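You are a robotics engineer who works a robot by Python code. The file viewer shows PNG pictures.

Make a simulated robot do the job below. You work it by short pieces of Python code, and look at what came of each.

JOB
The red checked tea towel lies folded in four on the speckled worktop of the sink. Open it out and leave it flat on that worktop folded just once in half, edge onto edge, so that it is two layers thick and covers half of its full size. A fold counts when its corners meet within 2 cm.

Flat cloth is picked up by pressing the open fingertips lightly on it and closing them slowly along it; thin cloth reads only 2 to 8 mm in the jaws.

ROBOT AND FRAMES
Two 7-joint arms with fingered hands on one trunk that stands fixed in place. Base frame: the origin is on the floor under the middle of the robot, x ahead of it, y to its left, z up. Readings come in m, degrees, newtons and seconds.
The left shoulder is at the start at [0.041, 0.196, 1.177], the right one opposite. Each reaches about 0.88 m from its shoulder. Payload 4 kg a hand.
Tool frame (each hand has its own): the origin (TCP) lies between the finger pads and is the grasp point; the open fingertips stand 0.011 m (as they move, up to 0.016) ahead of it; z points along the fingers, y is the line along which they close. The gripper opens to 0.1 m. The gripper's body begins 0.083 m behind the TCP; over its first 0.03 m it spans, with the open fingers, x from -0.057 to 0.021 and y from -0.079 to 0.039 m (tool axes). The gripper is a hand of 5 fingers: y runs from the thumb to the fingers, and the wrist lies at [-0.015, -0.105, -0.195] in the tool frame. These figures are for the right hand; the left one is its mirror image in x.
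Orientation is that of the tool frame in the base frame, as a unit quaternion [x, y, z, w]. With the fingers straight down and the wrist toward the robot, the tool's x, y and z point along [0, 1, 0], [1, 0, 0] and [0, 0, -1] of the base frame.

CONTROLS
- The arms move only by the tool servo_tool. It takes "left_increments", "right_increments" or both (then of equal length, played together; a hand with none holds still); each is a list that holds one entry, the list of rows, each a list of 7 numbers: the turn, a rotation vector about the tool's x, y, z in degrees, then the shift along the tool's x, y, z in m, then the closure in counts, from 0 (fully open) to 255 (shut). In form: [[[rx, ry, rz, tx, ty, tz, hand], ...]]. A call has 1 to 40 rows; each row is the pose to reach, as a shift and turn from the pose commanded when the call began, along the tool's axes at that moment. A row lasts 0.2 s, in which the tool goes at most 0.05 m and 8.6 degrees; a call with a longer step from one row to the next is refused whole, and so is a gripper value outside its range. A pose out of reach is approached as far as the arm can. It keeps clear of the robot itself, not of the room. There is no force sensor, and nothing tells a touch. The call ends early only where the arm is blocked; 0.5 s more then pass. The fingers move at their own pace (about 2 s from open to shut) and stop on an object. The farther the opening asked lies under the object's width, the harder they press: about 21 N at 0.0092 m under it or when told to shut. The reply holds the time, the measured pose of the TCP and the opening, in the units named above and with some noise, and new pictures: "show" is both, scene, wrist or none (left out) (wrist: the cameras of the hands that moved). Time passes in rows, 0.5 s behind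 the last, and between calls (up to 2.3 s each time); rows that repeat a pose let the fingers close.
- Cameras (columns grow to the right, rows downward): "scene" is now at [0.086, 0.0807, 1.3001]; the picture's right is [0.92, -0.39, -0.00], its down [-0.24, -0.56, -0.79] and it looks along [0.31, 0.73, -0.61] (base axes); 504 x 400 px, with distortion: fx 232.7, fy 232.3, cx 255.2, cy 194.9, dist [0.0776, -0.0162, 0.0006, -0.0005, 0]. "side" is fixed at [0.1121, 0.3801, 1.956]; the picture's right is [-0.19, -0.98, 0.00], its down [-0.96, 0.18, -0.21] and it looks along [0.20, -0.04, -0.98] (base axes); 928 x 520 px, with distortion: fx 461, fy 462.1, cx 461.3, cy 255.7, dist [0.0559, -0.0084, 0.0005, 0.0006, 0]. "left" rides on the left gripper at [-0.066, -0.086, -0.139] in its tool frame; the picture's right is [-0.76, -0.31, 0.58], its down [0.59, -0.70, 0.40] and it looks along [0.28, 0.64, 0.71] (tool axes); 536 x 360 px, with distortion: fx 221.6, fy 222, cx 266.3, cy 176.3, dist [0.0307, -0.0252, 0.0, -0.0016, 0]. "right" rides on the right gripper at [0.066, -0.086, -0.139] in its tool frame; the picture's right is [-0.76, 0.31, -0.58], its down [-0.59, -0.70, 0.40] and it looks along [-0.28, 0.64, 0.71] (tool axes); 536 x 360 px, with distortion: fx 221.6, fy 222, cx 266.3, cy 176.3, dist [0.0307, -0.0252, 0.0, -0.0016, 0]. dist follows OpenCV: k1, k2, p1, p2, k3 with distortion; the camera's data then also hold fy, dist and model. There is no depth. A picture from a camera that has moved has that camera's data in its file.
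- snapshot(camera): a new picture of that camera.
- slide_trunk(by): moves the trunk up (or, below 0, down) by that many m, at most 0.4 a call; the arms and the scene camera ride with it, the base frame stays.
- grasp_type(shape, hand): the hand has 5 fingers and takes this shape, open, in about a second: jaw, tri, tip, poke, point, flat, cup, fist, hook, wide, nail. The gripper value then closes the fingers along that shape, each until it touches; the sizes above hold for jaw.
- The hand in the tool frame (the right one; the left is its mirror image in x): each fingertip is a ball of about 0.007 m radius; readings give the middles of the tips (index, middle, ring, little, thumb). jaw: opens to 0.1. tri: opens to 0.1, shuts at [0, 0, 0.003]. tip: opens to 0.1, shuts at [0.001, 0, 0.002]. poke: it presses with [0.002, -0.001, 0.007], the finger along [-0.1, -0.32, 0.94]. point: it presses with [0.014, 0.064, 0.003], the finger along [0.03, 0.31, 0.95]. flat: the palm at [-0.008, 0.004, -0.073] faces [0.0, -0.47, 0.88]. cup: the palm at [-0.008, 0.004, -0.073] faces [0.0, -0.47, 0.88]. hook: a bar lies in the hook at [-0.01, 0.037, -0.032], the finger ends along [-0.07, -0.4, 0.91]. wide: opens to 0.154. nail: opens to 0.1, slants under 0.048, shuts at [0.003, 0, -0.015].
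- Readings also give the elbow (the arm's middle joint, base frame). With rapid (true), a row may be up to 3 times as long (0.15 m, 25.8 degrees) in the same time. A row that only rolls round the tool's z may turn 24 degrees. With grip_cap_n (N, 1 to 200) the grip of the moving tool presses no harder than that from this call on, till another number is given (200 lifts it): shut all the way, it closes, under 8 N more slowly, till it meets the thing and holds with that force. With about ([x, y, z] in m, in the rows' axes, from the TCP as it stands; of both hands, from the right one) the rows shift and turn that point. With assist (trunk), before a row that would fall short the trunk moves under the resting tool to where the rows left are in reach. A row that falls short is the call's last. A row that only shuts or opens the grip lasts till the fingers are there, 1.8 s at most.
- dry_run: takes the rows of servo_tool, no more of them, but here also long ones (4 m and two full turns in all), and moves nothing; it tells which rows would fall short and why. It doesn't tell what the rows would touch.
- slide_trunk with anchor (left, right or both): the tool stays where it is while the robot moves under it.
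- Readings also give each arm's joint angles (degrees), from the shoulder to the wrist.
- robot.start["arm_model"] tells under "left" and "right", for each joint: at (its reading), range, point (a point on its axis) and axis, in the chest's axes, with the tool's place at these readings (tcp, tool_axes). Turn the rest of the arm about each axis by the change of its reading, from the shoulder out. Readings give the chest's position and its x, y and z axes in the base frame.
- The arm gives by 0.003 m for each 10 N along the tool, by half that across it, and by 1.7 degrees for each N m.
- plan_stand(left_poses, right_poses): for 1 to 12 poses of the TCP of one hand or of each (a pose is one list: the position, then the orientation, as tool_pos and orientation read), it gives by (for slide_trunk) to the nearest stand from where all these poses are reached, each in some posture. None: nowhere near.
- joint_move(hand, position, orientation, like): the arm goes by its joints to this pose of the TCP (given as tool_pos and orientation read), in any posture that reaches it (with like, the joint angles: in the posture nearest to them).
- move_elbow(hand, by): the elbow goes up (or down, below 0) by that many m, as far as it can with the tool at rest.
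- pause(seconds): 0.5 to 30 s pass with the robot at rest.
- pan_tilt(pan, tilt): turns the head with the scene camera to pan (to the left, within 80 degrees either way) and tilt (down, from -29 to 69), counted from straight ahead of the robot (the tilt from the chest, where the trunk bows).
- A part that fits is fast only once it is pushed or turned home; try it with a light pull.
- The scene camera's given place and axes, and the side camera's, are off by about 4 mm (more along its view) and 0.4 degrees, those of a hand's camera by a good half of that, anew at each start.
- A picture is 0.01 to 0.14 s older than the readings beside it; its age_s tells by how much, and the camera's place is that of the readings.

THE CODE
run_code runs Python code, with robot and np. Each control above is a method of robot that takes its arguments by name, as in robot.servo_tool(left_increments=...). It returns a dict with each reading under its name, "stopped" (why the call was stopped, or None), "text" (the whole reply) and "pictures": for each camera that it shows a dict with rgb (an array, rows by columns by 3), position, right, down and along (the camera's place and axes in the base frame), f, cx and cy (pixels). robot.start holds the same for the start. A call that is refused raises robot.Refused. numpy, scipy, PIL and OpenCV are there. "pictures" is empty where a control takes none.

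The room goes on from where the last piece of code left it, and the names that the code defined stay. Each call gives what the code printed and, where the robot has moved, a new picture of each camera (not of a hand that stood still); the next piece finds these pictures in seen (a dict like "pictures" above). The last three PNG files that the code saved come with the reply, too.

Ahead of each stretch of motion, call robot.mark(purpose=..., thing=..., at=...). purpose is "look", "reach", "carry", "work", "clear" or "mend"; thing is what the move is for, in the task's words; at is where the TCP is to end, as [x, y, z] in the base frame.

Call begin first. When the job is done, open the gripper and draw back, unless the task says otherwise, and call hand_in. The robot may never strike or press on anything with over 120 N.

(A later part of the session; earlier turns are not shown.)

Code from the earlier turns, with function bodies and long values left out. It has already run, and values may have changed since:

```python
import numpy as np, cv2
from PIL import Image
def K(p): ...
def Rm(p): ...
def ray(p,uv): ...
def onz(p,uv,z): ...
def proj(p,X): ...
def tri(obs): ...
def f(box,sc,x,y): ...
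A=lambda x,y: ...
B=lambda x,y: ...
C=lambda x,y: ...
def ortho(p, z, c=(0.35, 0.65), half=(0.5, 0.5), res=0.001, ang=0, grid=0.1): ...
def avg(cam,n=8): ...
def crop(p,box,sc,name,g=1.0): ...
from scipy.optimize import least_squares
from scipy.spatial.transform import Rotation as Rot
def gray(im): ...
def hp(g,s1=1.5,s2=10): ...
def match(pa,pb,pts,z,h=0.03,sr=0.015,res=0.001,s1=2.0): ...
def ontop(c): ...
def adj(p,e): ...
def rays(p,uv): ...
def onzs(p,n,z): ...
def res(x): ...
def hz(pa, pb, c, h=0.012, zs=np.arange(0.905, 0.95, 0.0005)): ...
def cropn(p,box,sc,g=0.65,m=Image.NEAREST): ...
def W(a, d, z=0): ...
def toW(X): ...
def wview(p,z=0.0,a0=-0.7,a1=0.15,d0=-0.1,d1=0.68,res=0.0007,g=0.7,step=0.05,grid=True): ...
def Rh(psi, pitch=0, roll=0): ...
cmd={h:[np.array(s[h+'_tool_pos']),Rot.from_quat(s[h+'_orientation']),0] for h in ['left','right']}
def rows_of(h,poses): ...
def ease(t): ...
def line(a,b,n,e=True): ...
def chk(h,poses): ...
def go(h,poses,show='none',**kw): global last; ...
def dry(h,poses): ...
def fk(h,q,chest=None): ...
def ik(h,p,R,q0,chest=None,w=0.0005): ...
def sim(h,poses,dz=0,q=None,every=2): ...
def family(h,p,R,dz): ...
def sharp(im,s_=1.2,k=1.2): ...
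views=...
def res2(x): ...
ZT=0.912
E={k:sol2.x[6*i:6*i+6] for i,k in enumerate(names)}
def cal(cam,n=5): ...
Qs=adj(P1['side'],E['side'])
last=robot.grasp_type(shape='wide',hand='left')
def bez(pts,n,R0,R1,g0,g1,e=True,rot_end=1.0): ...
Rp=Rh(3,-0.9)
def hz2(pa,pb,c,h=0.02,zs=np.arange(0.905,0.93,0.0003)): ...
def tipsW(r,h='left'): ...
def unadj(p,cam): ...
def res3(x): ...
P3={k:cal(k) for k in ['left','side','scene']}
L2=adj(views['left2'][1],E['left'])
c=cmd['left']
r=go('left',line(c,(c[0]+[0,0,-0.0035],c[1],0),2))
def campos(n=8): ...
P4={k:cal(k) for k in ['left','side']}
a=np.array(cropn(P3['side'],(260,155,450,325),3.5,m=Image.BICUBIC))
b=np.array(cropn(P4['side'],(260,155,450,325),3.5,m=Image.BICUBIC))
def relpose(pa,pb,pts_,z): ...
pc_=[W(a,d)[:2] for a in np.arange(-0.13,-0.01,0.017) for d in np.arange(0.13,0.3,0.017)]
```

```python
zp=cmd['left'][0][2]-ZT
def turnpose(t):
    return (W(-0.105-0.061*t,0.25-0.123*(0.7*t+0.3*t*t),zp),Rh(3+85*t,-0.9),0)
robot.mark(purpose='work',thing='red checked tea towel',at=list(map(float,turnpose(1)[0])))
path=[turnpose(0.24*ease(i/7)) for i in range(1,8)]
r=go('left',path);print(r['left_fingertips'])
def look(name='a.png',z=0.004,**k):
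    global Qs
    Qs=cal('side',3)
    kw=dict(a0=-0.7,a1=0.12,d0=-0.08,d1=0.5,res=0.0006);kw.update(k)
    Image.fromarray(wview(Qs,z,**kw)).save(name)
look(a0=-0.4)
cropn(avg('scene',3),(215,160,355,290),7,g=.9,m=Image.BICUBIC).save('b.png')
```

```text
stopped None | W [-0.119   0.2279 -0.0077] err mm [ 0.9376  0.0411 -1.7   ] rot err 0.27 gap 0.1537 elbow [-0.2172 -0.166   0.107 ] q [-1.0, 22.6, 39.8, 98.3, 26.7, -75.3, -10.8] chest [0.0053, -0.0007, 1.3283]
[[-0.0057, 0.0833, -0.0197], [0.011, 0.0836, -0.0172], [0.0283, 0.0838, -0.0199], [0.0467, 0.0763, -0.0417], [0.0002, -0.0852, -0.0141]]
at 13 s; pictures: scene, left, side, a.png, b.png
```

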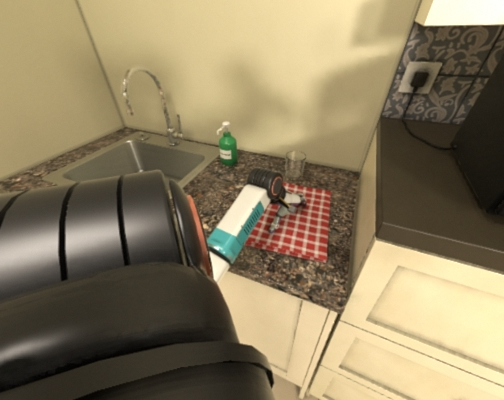

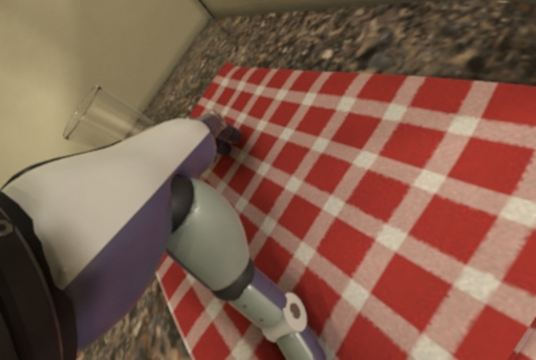

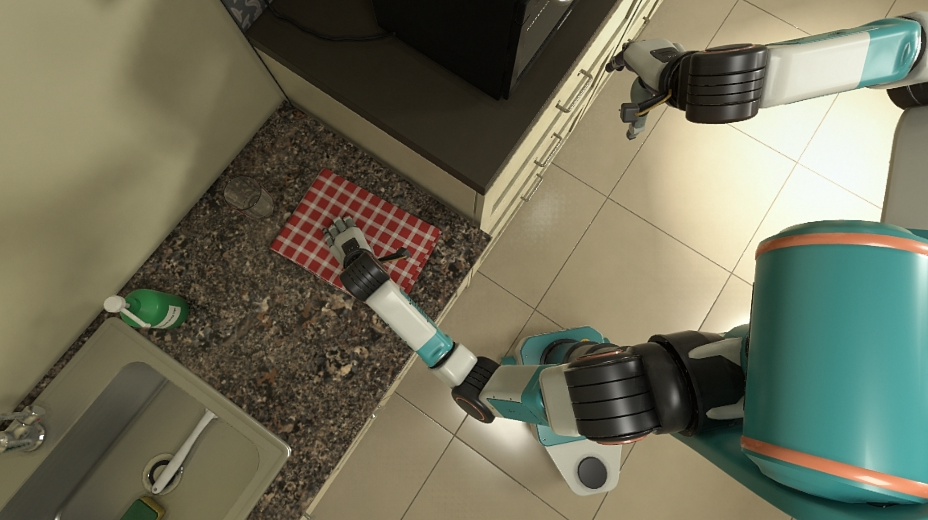

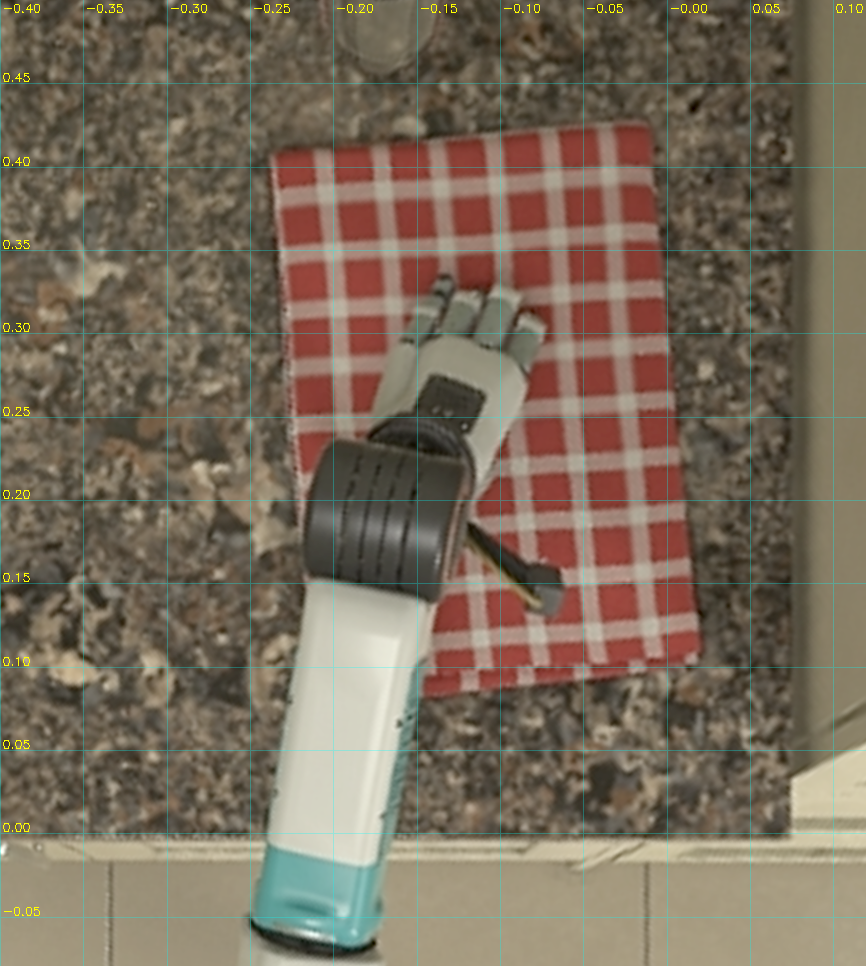

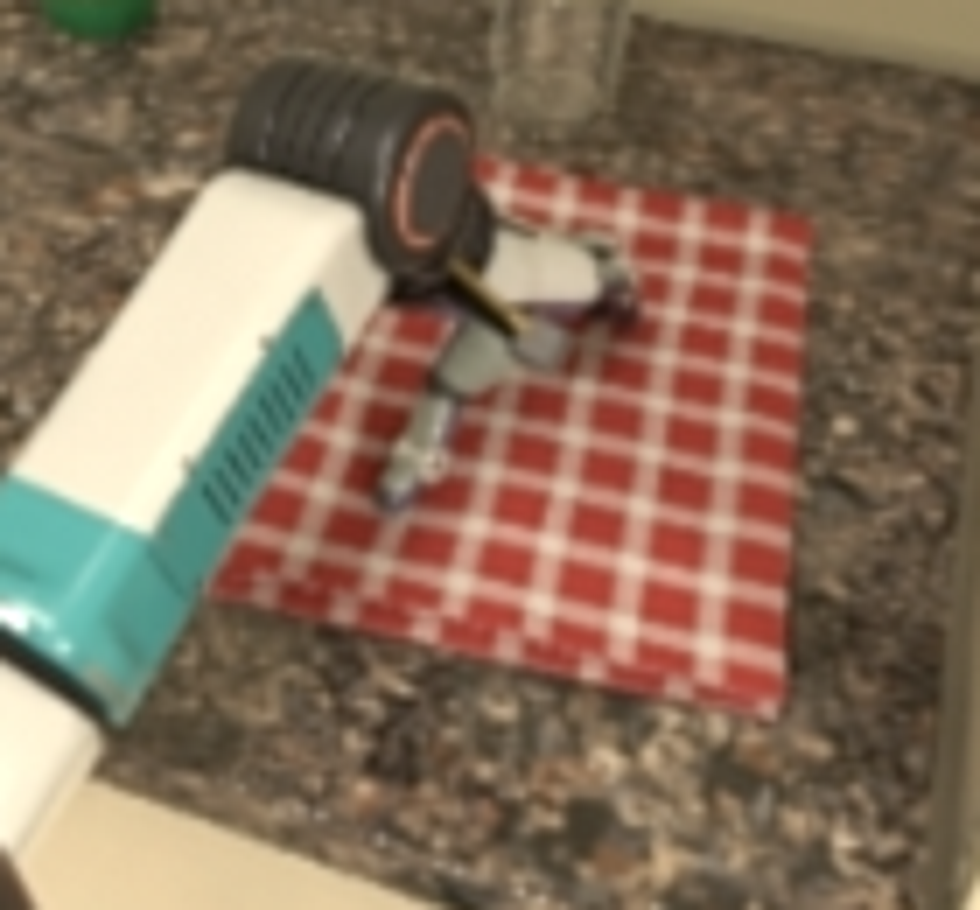

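```python
p,R,_=fk('left',last['left_joint angles']);print(toW(p),toW(cmd['left'][0]),(cmd['left'][1].inv()*R).as_rotvec(degrees=True))
print([toW(x) for x in p+R.apply(last['left_fingertips'])])
P5={'left':cal('left')}
pc_=[W(a,d)[:2] for a in np.arange(-0.13,-0.01,0.017) for d in np.arange(0.13,0.3,0.017)]
print(relpose(L2,P5['left'],pc_,0.918), (P5['left']['position']-L2['position'])*1000)
a=np.array(cropn(P4['side'],(260,155,450,325),3.5,m=Image.BICUBIC));b=np.array(cropn(Qs,(260,155,450,325),3.5,m=Image.BICUBIC))
Image.fromarray(np.hstack([b,np.clip(128+3*(a.astype(int)-b),0,255).astype('u1')])).save('b.png')
cropn(P5['left'],(180,90,380,360),4,g=.8,m=Image.BICUBIC).save('a.png')
```

```text
[-0.1188  0.2268 -0.0059] [-0.1196  0.2272 -0.006 ] [ 0.15   -0.2062  0.2006]
[array([-0.0825,  0.3024,  0.0123]), array([-0.0979,  0.3088,  0.0097]), array([-0.1139,  0.3155,  0.0124]), array([-0.1337,  0.3158,  0.0342]), array([-0.1506,  0.1481,  0.0098])]
(52, array([  2.4496, -29.1572,  -9.0397]), array([-0.265 , -0.1185, 19.9706])) [  2.6013 -31.5286  -9.0985]
at 13 s; pictures: b.png, a.png
```

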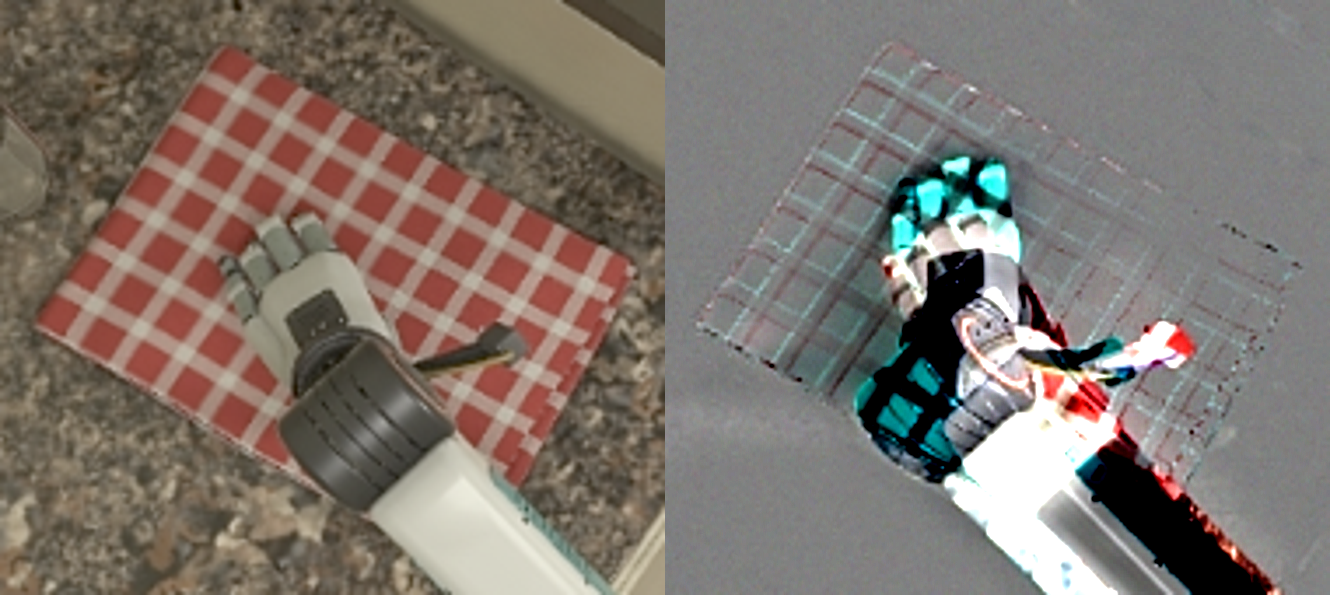

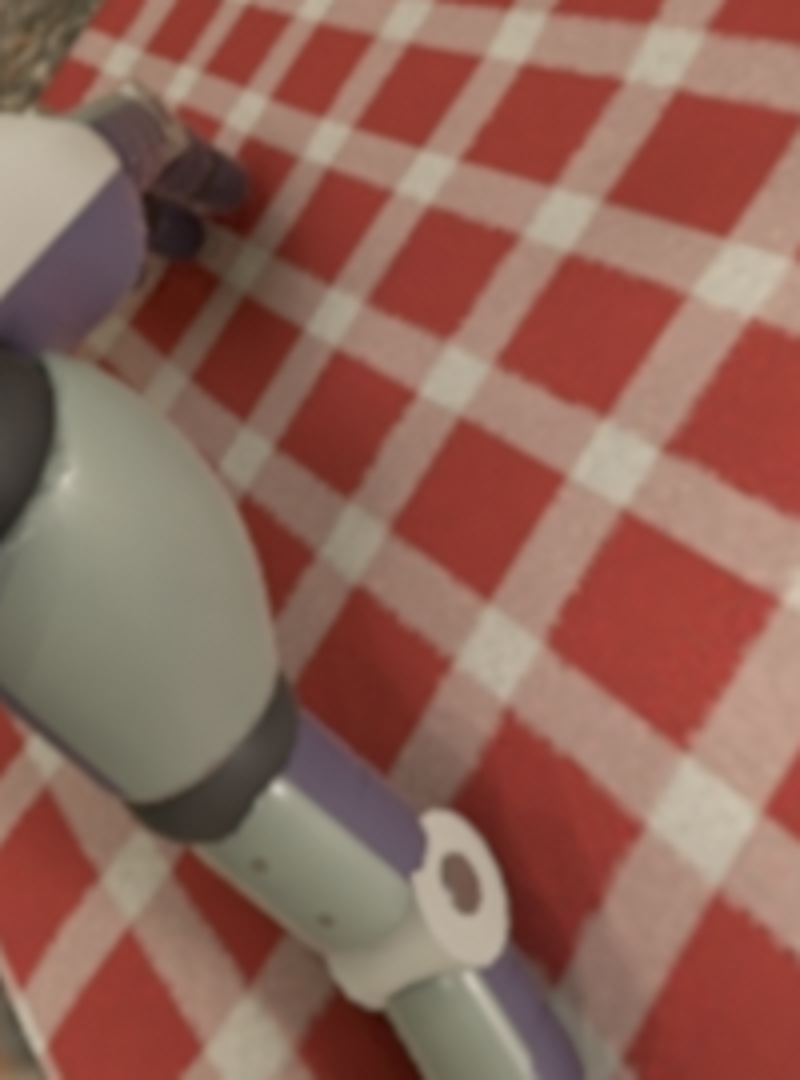

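```python
def st(h='left'):
    p,R,_=fk(h,last[h+'_joint angles'])
    print('FK-cmd mm',(toW(p)-toW(cmd[h][0]))*1000,'rot',(cmd[h][1].inv()*R).as_rotvec(degrees=True));print(last[h+'_fingertips'])
    print('tips',np.array([toW(x) for x in p+R.apply(last[h+'_fingertips'])]).round(4).tolist())
c=cmd['left']
r=go('left',line(c,(c[0]+[0,0,-0.003],c[1],0),2));st()
```

```text
stopped None | W [-0.1195  0.228  -0.0069] err mm [0.6376 0.4411 2.1   ] rot err 0.35 gap 0.1537 elbow [-0.2196 -0.1616  0.1079] q [-1.0, 22.7, 39.8, 98.0, 26.8, -75.1, -11.0] chest [0.0052, -0.0009, 1.3283]
FK-cmd mm [0.1219 0.1895 2.2533] rot [ 0.1609 -0.1363  0.2876]
[[-0.0057, 0.0833, -0.0197], [0.011, 0.0859, -0.0164], [0.0283, 0.0838, -0.0199], [0.0467, 0.0763, -0.0417], [0.0002, -0.0852, -0.0141]]
tips [[-0.0831, 0.3029, 0.0114], [-0.0976, 0.3115, 0.008], [-0.1145, 0.3161, 0.0115], [-0.1342, 0.3163, 0.0334], [-0.1514, 0.1487, 0.0089]]
at 13 s; pictures: scene, side
```

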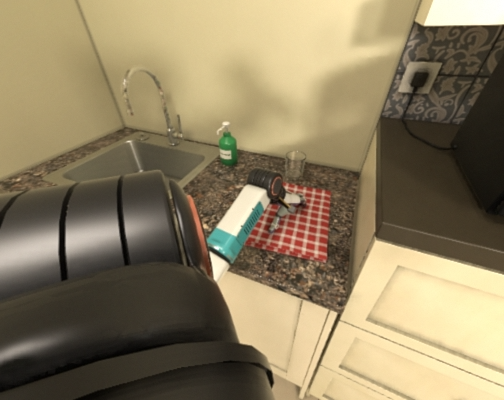

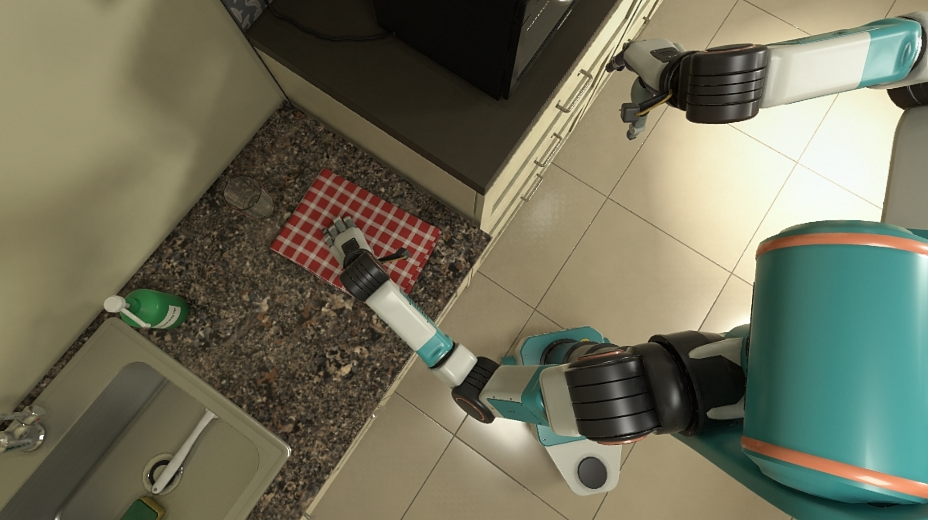

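```python
H0=list(cmd['left']);Cc=W(-0.107,0.255)
def turnpose(t):
    Rz=Rot.from_euler('z',85*t,degrees=True)
    Cn=W(-0.107-0.063*t,0.255-0.13*(0.7*t+0.3*t*t))
    return (Cn+Rz.apply(H0[0]-Cc),Rz*H0[1],0)
full=[turnpose(i/20) for i in range(1,21)]
sim('left',full,every=5);print(dry('left',full)['text'])
robot.mark(purpose='work',thing='red checked tea towel',at=list(map(float,turnpose(1)[0])))
path=[turnpose(0.18*ease(i/6)) for i in range(1,7)]
r=go('left',path);st()
look(a0=-0.4)
cropn(avg('scene',3),(215,160,355,290),7,g=.9,m=Image.BICUBIC).save('b.png')
```

```text
4 [ -1.  13.  41. 107.   7. -78.   7.] 0.0 elbow [-0.1779 -0.2018  0.0859]
9 [  2.   4.  41. 112. -12. -83.  23.] 0.0 elbow [-0.1321 -0.227   0.0762]
14 [  5.  -3.  41. 115. -29. -88.  38.] 0.0 elbow [-0.0888 -0.2422  0.0754]
19 [  9.  -8.  43. 115. -43. -95.  53.] 0.0 elbow [-0.0531 -0.2486  0.08  ]
every row is in reach
left fingertips at the last pose, as now bent (base frame): [[0.264, 0.57, 0.921], [0.247, 0.567, 0.918], [0.231, 0.561, 0.921], [0.216, 0.547, 0.944], [0.311, 0.409, 0.918]]
stopped None | W [-0.1246  0.2086 -0.0083] err mm [-0.0078  1.9623  0.7   ] rot err 0.14 gap 0.1535 elbow [-0.1936 -0.1919  0.0899] q [-1.2, 16.1, 40.7, 105.1, 12.8, -77.4, 2.9] chest [0.005, -0.0011, 1.3283]
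FK-cmd mm [-1.981   0.2583  3.2186] rot [-0.036   0.0965  0.0613]
[[-0.0057, 0.0833, -0.0197], [0.0106, 0.0837, -0.0154], [0.0283, 0.0838, -0.0199], [0.0467, 0.0763, -0.0417], [0.0002, -0.0852, -0.0141]]
tips [[-0.1102, 0.2899, 0.0127], [-0.1264, 0.2921, 0.0084], [-0.144, 0.2942, 0.0129], [-0.163, 0.2891, 0.0348], [-0.1348, 0.123, 0.0096]]
at 15 s; pictures: scene, left, side, a.png, b.png
```

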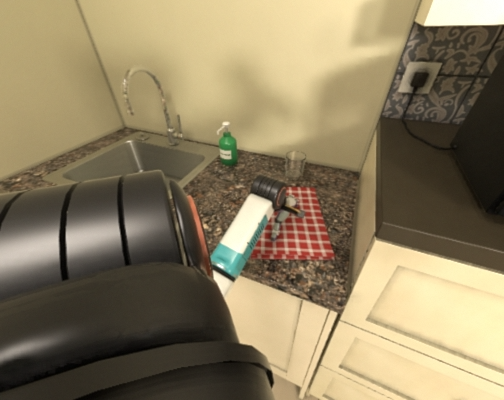

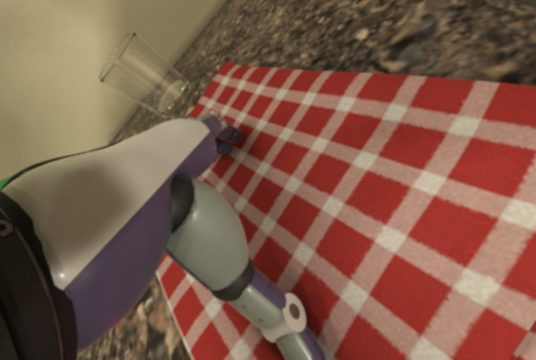

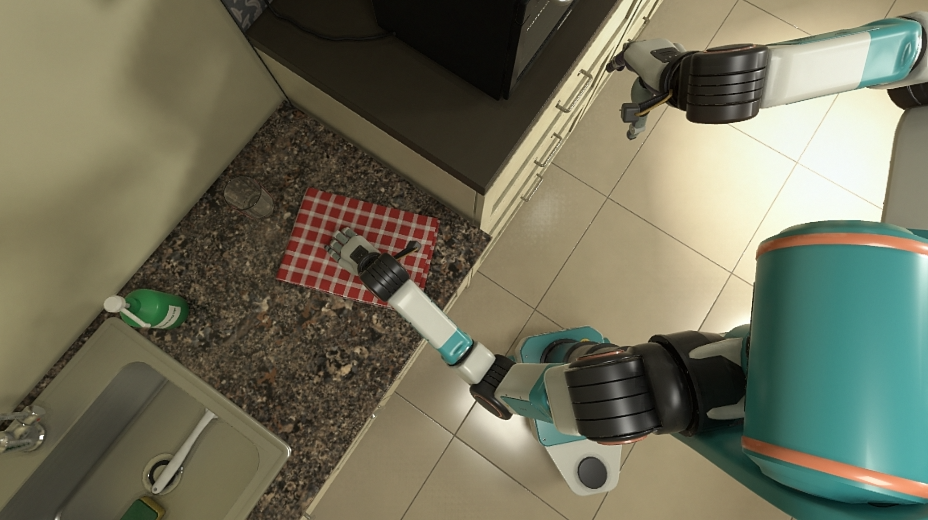

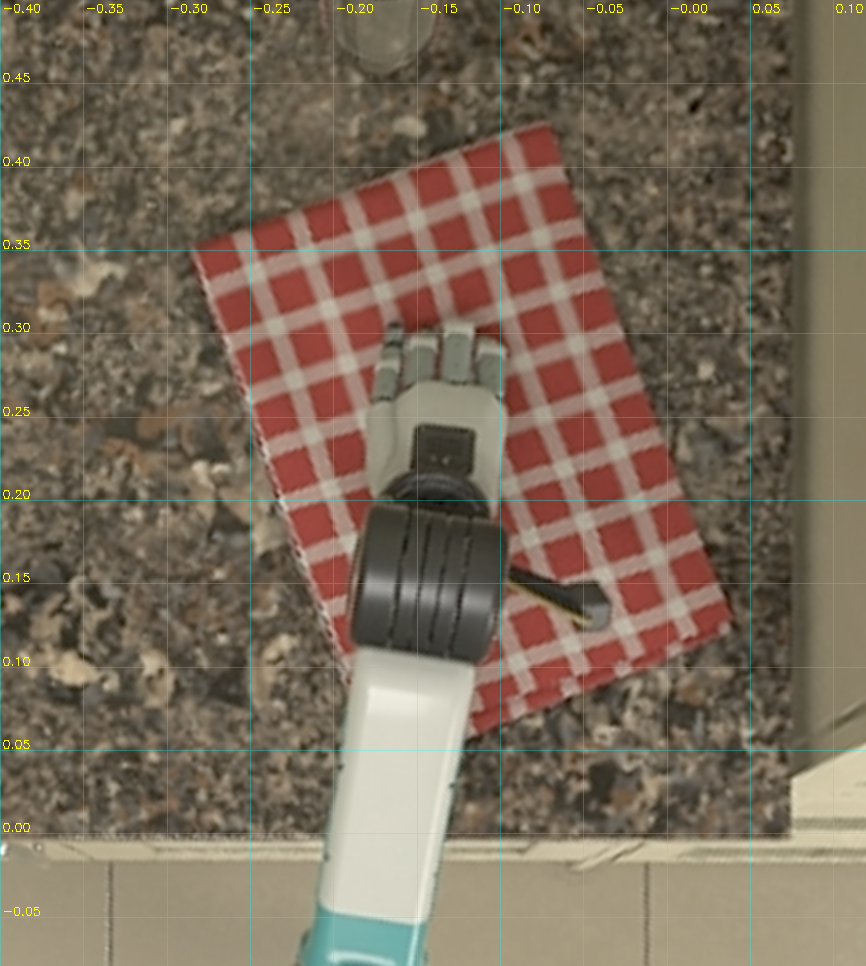

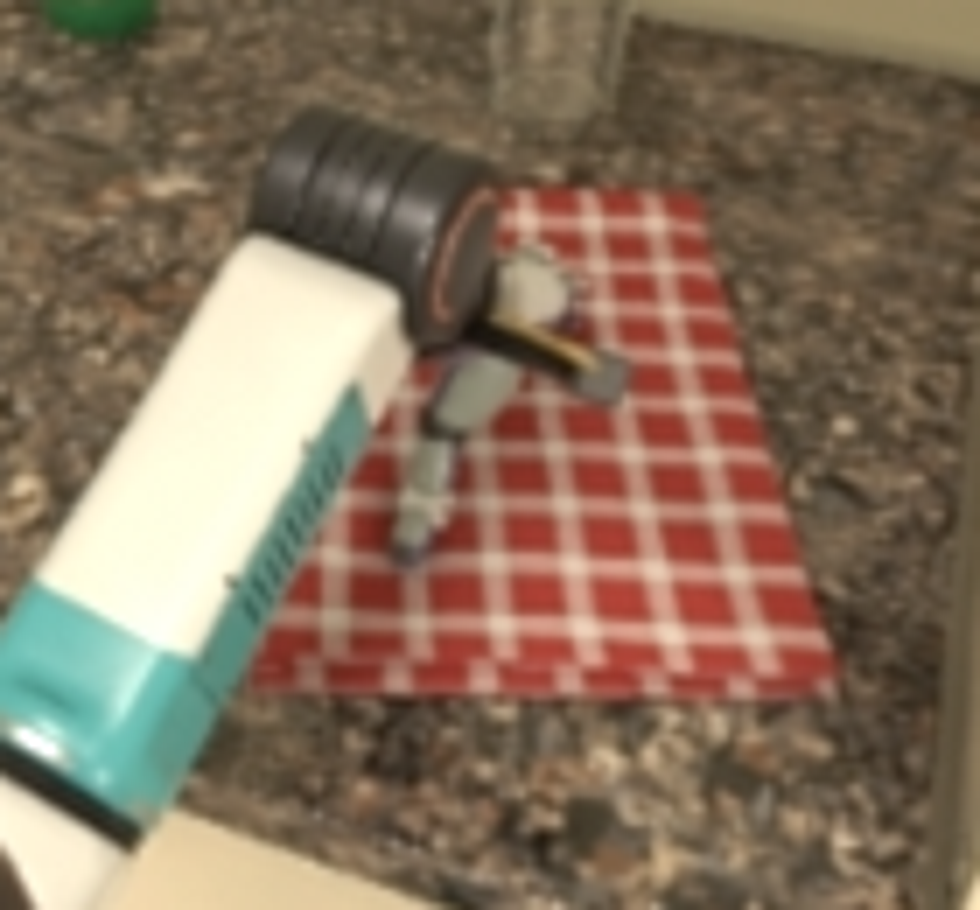

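```python
path=[turnpose(0.18+0.82*ease(i/22)) for i in range(1,23)]
print(chk('left',path))
r=go('left',path);st()
look(a0=-0.6,d1=0.4)
```

```text
[np.float64(0.006697646875607441), np.float64(4.739181066867025)]
stopped None | W [-0.1448  0.1126 -0.0077] err mm [0.8413 2.8177 1.3   ] rot err 0.23 gap 0.154 elbow [-0.1653 -0.2274  0.0773] q [-2.4, 8.6, 28.6, 114.9, -27.6, -107.3, 69.8] chest [0.0046, 0.0007, 1.3291]
FK-cmd mm [-1.9322  1.9626  2.1236] rot [ 0.116  -0.0572  0.2542]
[[-0.0057, 0.0833, -0.0197], [0.0106, 0.0837, -0.0154], [0.0283, 0.0838, -0.0199], [0.0467, 0.0763, -0.0417], [0.0002, -0.0852, -0.0141]]
tips [[-0.2174, 0.1548, 0.0113], [-0.2251, 0.1404, 0.007], [-0.2332, 0.1247, 0.0115], [-0.2352, 0.105, 0.0334], [-0.0697, 0.0734, 0.0087]]
at 20 s; pictures: scene, left, side, a.png
```

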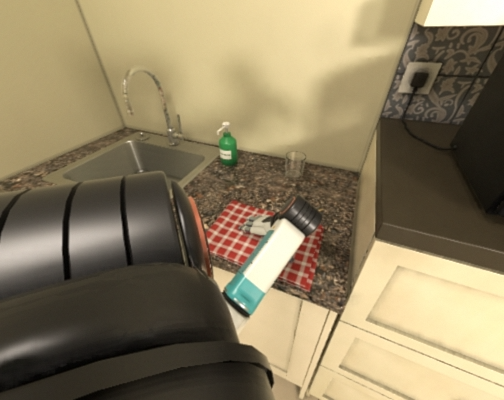

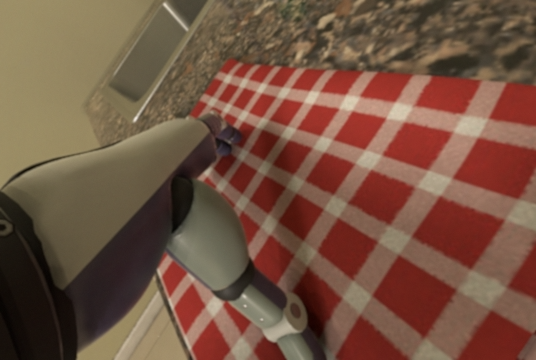

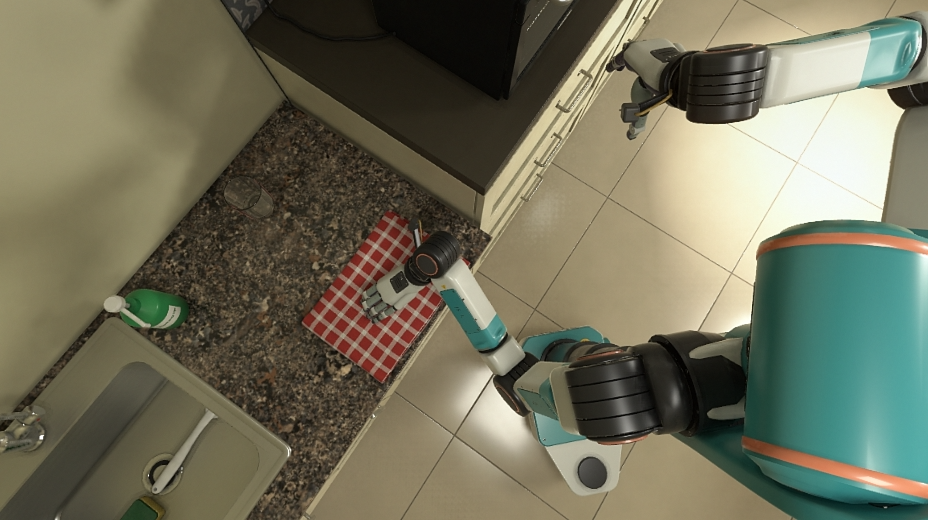

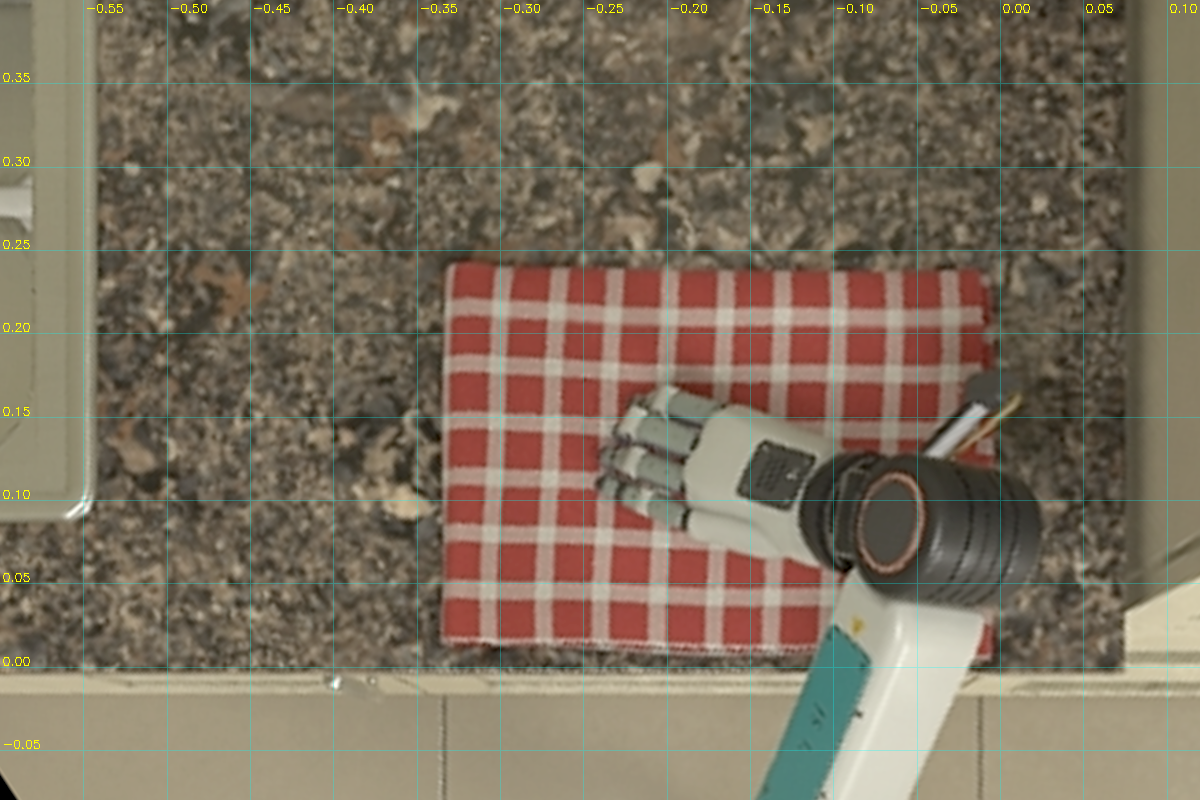

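```python
Sc=cal('scene');Sd=cal('side')
cropn(Sd,(440,160,540,260),9,m=Image.BICUBIC).save('a.png')
cropn(Sc,(310,200,430,340),7,g=.8,m=Image.BICUBIC).save('b.png')
```

```text
at 20 s; pictures: a.png, b.png
```

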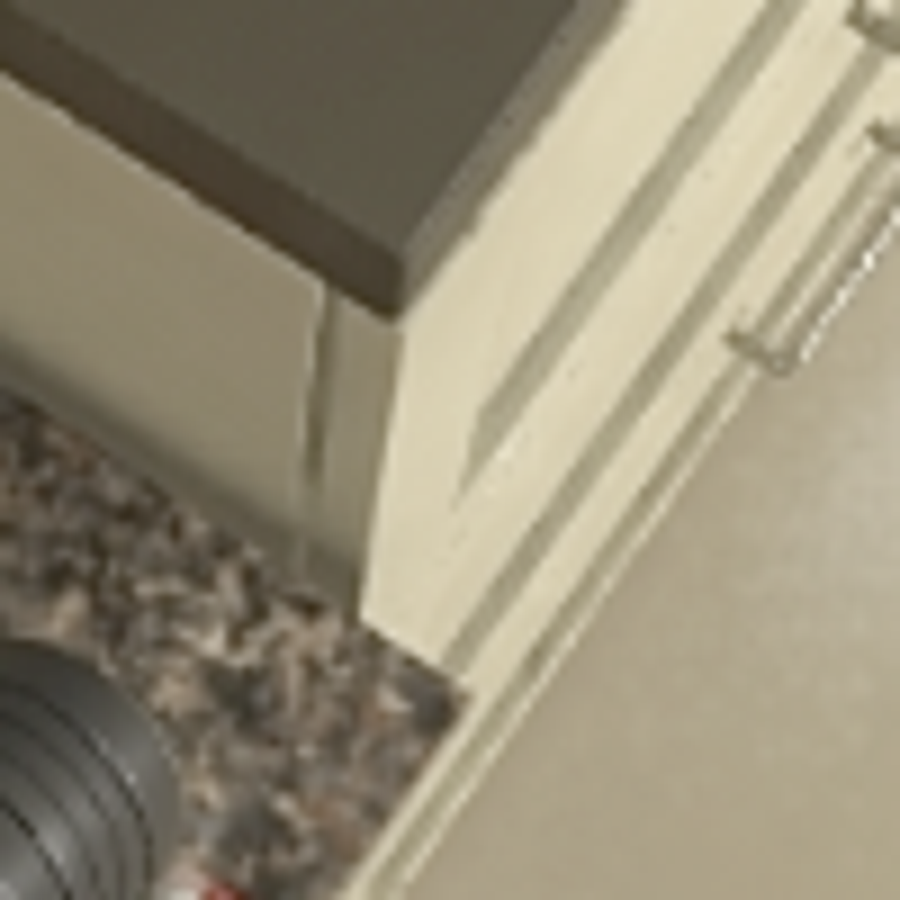

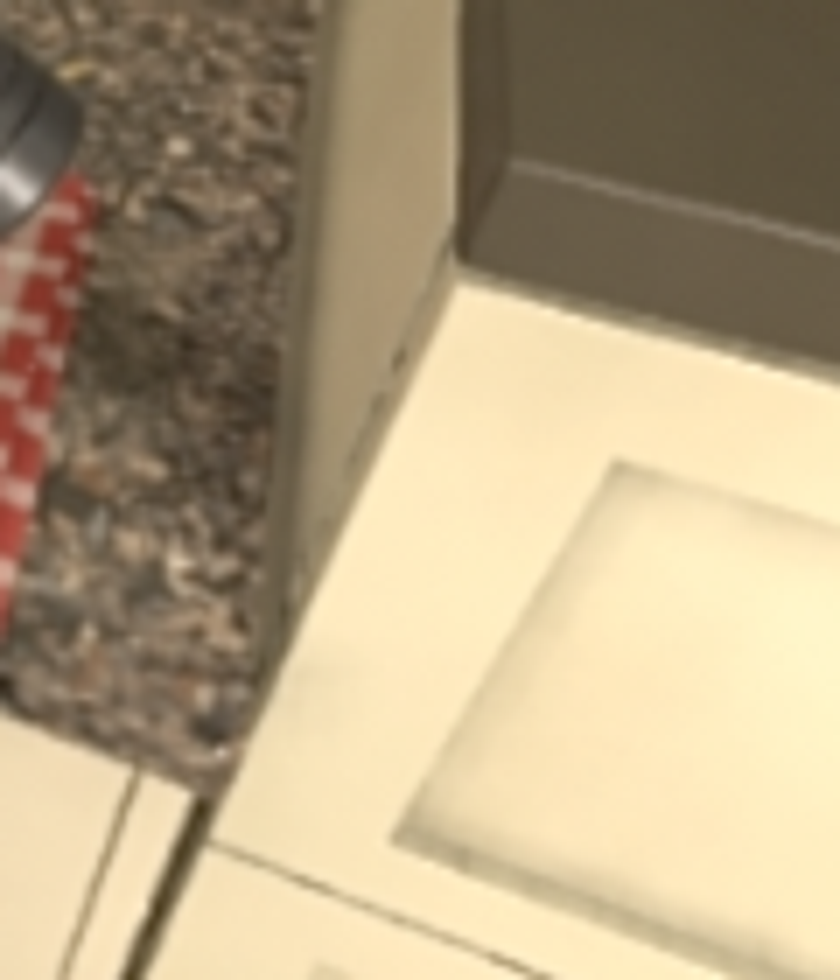

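```python
for nm,u1,u2 in [('slab top',(401,258),(513,160)),('slab bottom',(393,322),(460,265))]:
    X,e=tri([(Sd,f((440,160),9,*u1)),(Sc,f((310,200),7,*u2))]);print(nm,toW(X),e)
print(toW(onz(Sd,f((440,160),9,359,616),ZT)),toW(onz(Sd,f((440,160),9,472,693),ZT)),toW(onz(Sd,f((440,160),9,20,400),ZT)))
# camera housing in tool frame
p,R,pts_=fk('left',last['left_joint angles'])
print('j6',R.inv().apply(pts_[5]-p),'j7',R.inv().apply(pts_[6]-p))
for psi in [90,105,120]:
  for pit in [0,5]:
    R_=Rh(psi,pit);th=W(-0.012,0.035,0.008);p_=th-R_.apply([0,-0.032,0.006])
    print(psi,pit,'tcp',toW(p_),'cam',toW(p_+R_.apply([-0.066,-0.086,-0.139])),'wrist',toW(p_+R_.apply([0.015,-0.105,-0.195])))
    q,e=ik('left',p_,R_,np.array(last['left_joint angles']));print('   ',np.round(q),round(e,2),toW(fk('left',q)[2][3]))
cropn(Sd,(370,200,480,320),8,m=Image.BICUBIC).save('a.png')
cropn(Sc,(230,180,350,300),7,g=.8,m=Image.BICUBIC).save('b.png')
```

```text
slab top [0.0859 0.0415 0.2345] [np.float64(0.0007244375644769838), np.float64(0.0007244375644769893)]
slab bottom [0.0857 0.0413 0.1947] [np.float64(0.0001118397967814373), np.float64(0.00011183979678152048)]
[0.0763 0.0336 0.    ] [ 0.0757 -0.0024  0.    ] [0.0748 0.1407 0.    ]
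j6 [ 0.0151 -0.1052 -0.1949] j7 [ 0.015  -0.0721 -0.151 ]
90 0 tcp [-0.0346  0.0576  0.014 ] cam [0.0729 0.0435 0.153 ] wrist [ 0.029  -0.0272  0.209 ]
    [  -4.    5.   11.  125.  -33. -110.   65.] 0.0 [-0.1455 -0.2568  0.0742]
90 5 tcp [-0.0342  0.0572  0.0168] cam [0.0816 0.0347 0.1477] wrist [ 0.0412 -0.0394  0.2019]
    [  -5.    5.    7.  125.  -39. -109.   67.] 0.0 [-0.1491 -0.2603  0.0742]
105 0 tcp [-0.0397  0.051   0.014 ] cam [0.0678 0.0652 0.153 ] wrist [ 0.0437 -0.0145  0.209 ]
    [   0.   -1.   13.  122.  -42. -115.   72.] 0.0 [-0.1074 -0.2597  0.0735]
105 5 tcp [-0.0392  0.0507  0.0168] cam [0.0785 0.0589 0.1477] wrist [ 0.0587 -0.0231  0.2019]
    [  -0.    0.    9.  121.  -47. -115.   73.] 0.0 [-0.1112 -0.2596  0.0734]
120 0 tcp [-0.0429  0.0433  0.014 ] cam [0.0572 0.0848 0.153 ] wrist [0.0546 0.0016 0.209 ]
    [   6.  -10.   21.  118.  -54. -115.   74.] 0.0 [-0.0455 -0.2721  0.0813]
120 5 tcp [-0.0423  0.0431  0.0168] cam [0.0693 0.0816 0.1477] wrist [ 0.0713 -0.0028  0.2019]
    [   6.  -10.   17.  116.  -59. -115.   76.] 0.0 [-0.0469 -0.2725  0.081 ]
at 20 s; pictures: a.png, b.png
```

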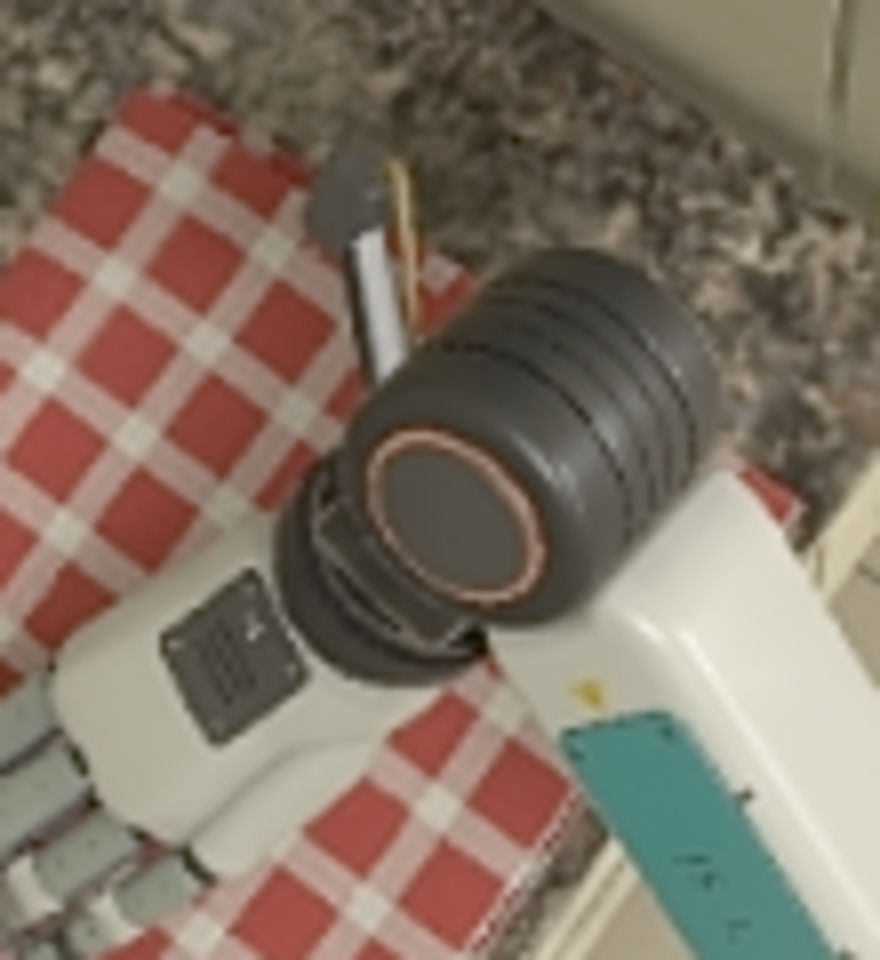

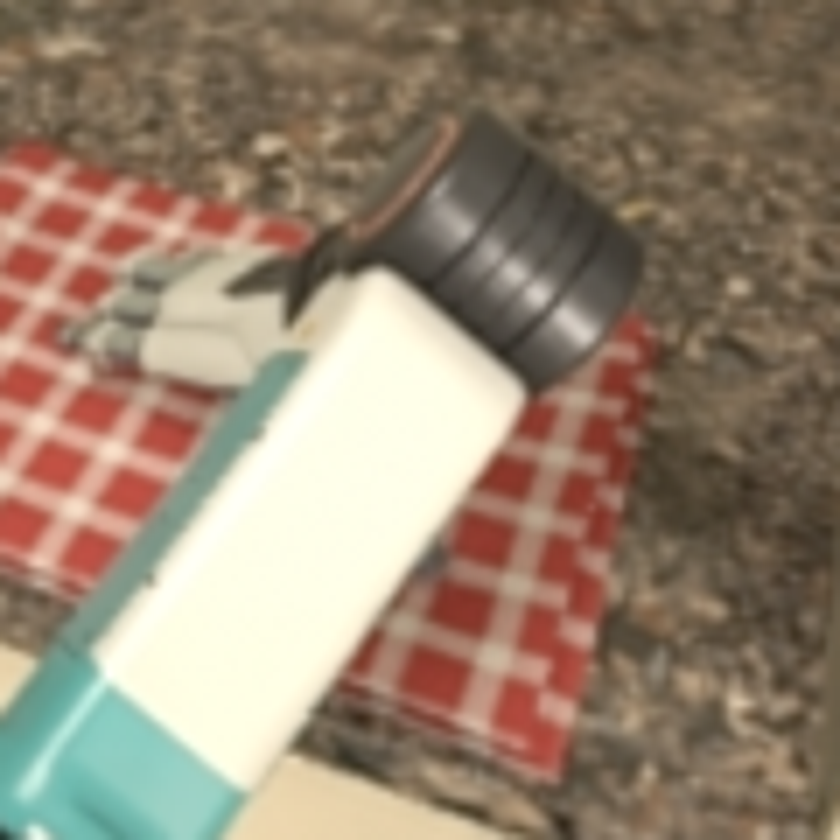

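```python
c=cmd['left']
da=W(1,0)-W(0,0);dd=W(0,1)-W(0,0);dz=np.array([0,0,1.])
e=(c[0]-0.04*da+0.002*dd,Rot.from_euler('z',0.8,degrees=True)*c[1],0)
robot.mark(purpose='work',thing='red checked tea towel',at=list(map(float,e[0])))
r=go('left',line(c,e,5));st()
c=cmd['left']
up=(c[0]+0.04*dz+0.04*da-0.025*dd,Rh(105,0),0)
robot.mark(purpose='clear',thing='red checked tea towel',at=list(map(float,up[0])))
r=go('left',bez([c[0],c[0]+0.035*dz,up[0]],5,c[1],up[1],0,0))
last=robot.grasp_type(shape='jaw',hand='left');st()
look(a0=-0.6,d1=0.4)
```

```text
stopped None | W [-0.1841  0.1118 -0.0069] err mm [-0.5886  0.3192  2.1   ] rot err 0.15 gap 0.154 elbow [-0.1811 -0.2327  0.081 ] q [-4.9, 9.8, 33.8, 115.4, -24.6, -105.6, 67.9] chest [0.0047, 0.0006, 1.3291]
FK-cmd mm [-1.6388  0.5234  2.9189] rot [ 0.0266  0.0127 -0.1206]
[[-0.0057, 0.0833, -0.0197], [0.0106, 0.0837, -0.0154], [0.0283, 0.0838, -0.0199], [0.0467, 0.0763, -0.0417], [-0.0005, -0.0843, -0.0138]]
tips [[-0.2579, 0.1539, 0.0123], [-0.2653, 0.1393, 0.008], [-0.2731, 0.1235, 0.0125], [-0.2747, 0.1038, 0.0344], [-0.1091, 0.0765, 0.0091]]
stopped None | W [-0.1451  0.0882  0.0317] err mm [-0.2952  2.0812  0.7   ] rot err 0.17 gap 0.154 elbow [-0.1751 -0.2343  0.0801] q [-4.7, 9.3, 27.7, 124.6, -27.7, -113.3, 65.2] chest [0.0054, 0.0002, 1.3276]
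FK-cmd mm [-1.8414  1.6057  1.509 ] rot [ 0.1384 -0.1254 -0.1136]
[[-0.0057, 0.0575, -0.0015], [0.0113, 0.0604, 0.0026], [0.0283, 0.0611, -0.0013], [0.0438, 0.0574, -0.0231], [-0.0024, -0.059, 0.004]]
tips [[-0.1923, 0.1222, 0.0339], [-0.2032, 0.1089, 0.0297], [-0.2123, 0.0945, 0.0336], [-0.2169, 0.0792, 0.0554], [-0.0929, 0.0613, 0.0287]]
at 23 s; pictures: scene, left, side, a.png
```

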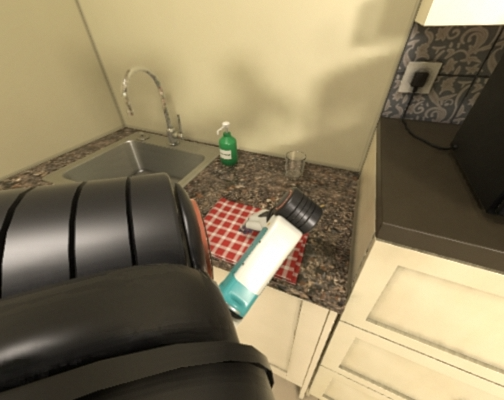

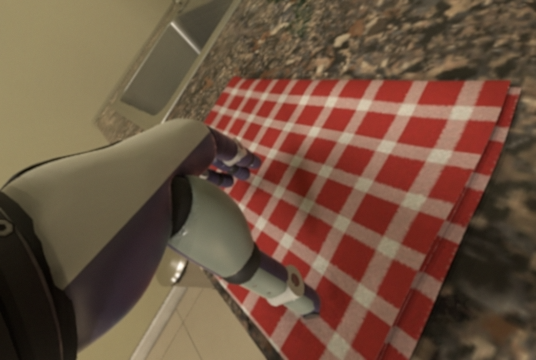

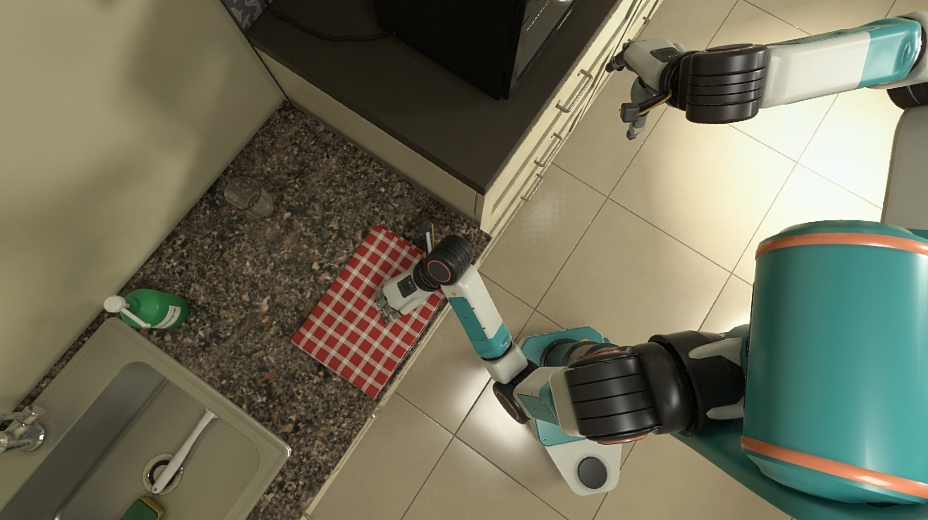

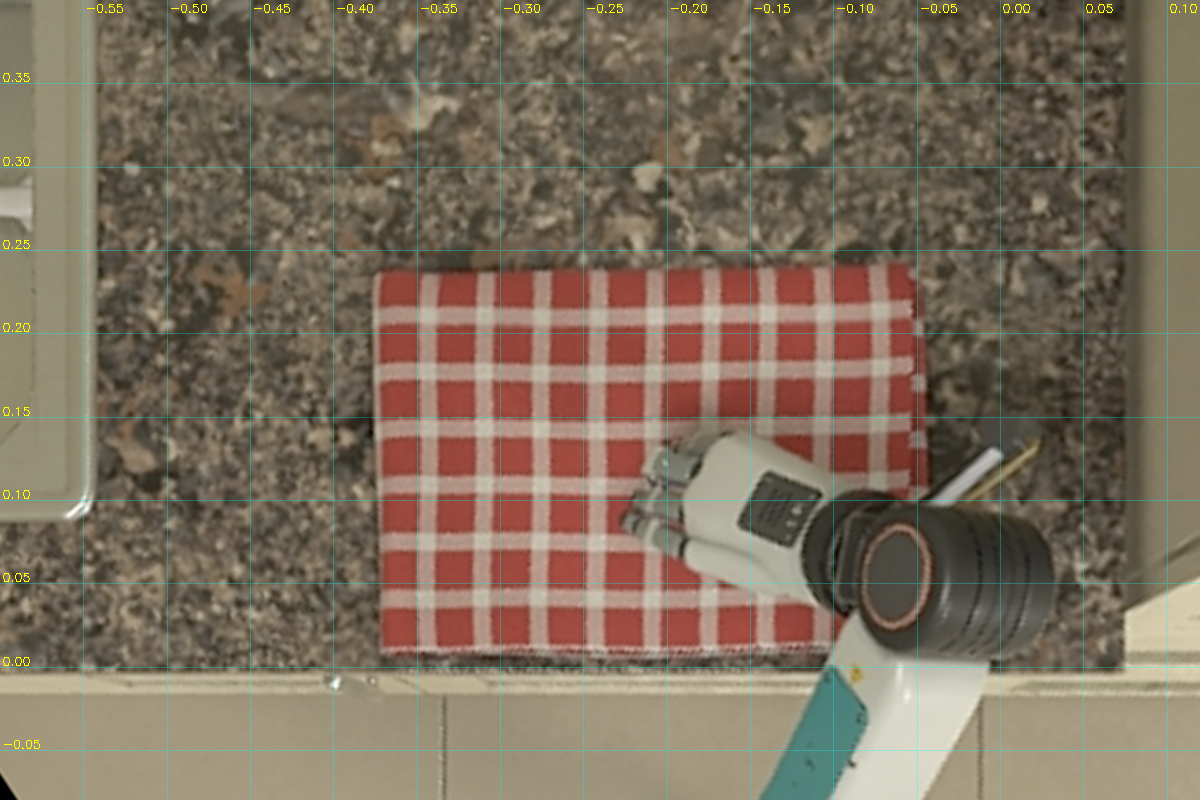

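```python
Rg=Rh(102,3)
th=W(-0.043,0.04,0.02)
pg=th-Rg.apply([0,-0.033,0.007])
c=cmd['left']
path=line(c,(pg,Rg,130),6)
print(toW(pg),'cam',toW(pg+Rg.apply([-0.066,-0.086,-0.139])),'wrist',toW(pg+Rg.apply([0.015,-0.105,-0.195])))
print(dry('left',path)['text'])
robot.mark(purpose='reach',thing='top flap of the tea towel',at=list(map(float,pg-0.012*dz)))
r=go('left',path);st()
Lc=cal('left',8)
def showtips(Lc,box,sc,name,g=0.8):
    p,R,_=fk('left',last['left_joint angles'])
    im=np.array(cropn(Lc,box,sc,g=g,m=Image.BICUBIC))
    cp=np.array(Lc['position']);Rt=Rot.from_matrix(Rm(Lc).T@np.linalg.inv(CAMT))
    Image.fromarray(im).save(name)
cropn(Lc,(200,120,480,360),4.5,g=.8,m=Image.BICUBIC).save('a.png')
Image.fromarray(wview(Lc,0.003,a0=-0.16,a1=0.0,d0=-0.02,d1=0.14,res=0.00018,step=0.01,g=0.85)).save('b.png')
```

```text
[-0.0703  0.0577  0.0287] cam [0.0437 0.0624 0.163 ] wrist [ 0.018  -0.0175  0.218 ]
every row is in reach
left fingertips at the last pose, as now bent (base frame): [[0.293, 0.459, 0.944], [0.276, 0.457, 0.94], [0.259, 0.455, 0.944], [0.245, 0.446, 0.966], [0.314, 0.344, 0.933]]
stopped None | W [-0.0723  0.0588  0.029 ] err mm [-0.7017  2.1353  0.2825] rot err 0.29 gap 0.0531 elbow [-0.1405 -0.2473  0.0707] q [-2.9, 4.2, 14.3, 125.6, -39.2, -115.3, 68.1] chest [0.0056, 0.0001, 1.3277]
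FK-cmd mm [-0.9209  1.2925  0.8664] rot [0.1193 0.1315 0.1424]
[[-0.0058, 0.0313, 0.004], [0.0111, 0.0329, 0.0045], [0.0265, 0.0327, 0.0005], [0.0431, 0.0381, -0.0138], [-0.0002, -0.035, 0.0032]]
tips [[-0.0944, 0.0811, 0.0271], [-0.105, 0.0678, 0.0268], [-0.1131, 0.0547, 0.0308], [-0.1261, 0.0434, 0.0454], [-0.042, 0.0402, 0.0246]]
at 25 s; pictures: scene, left, side, a.png, b.png
```

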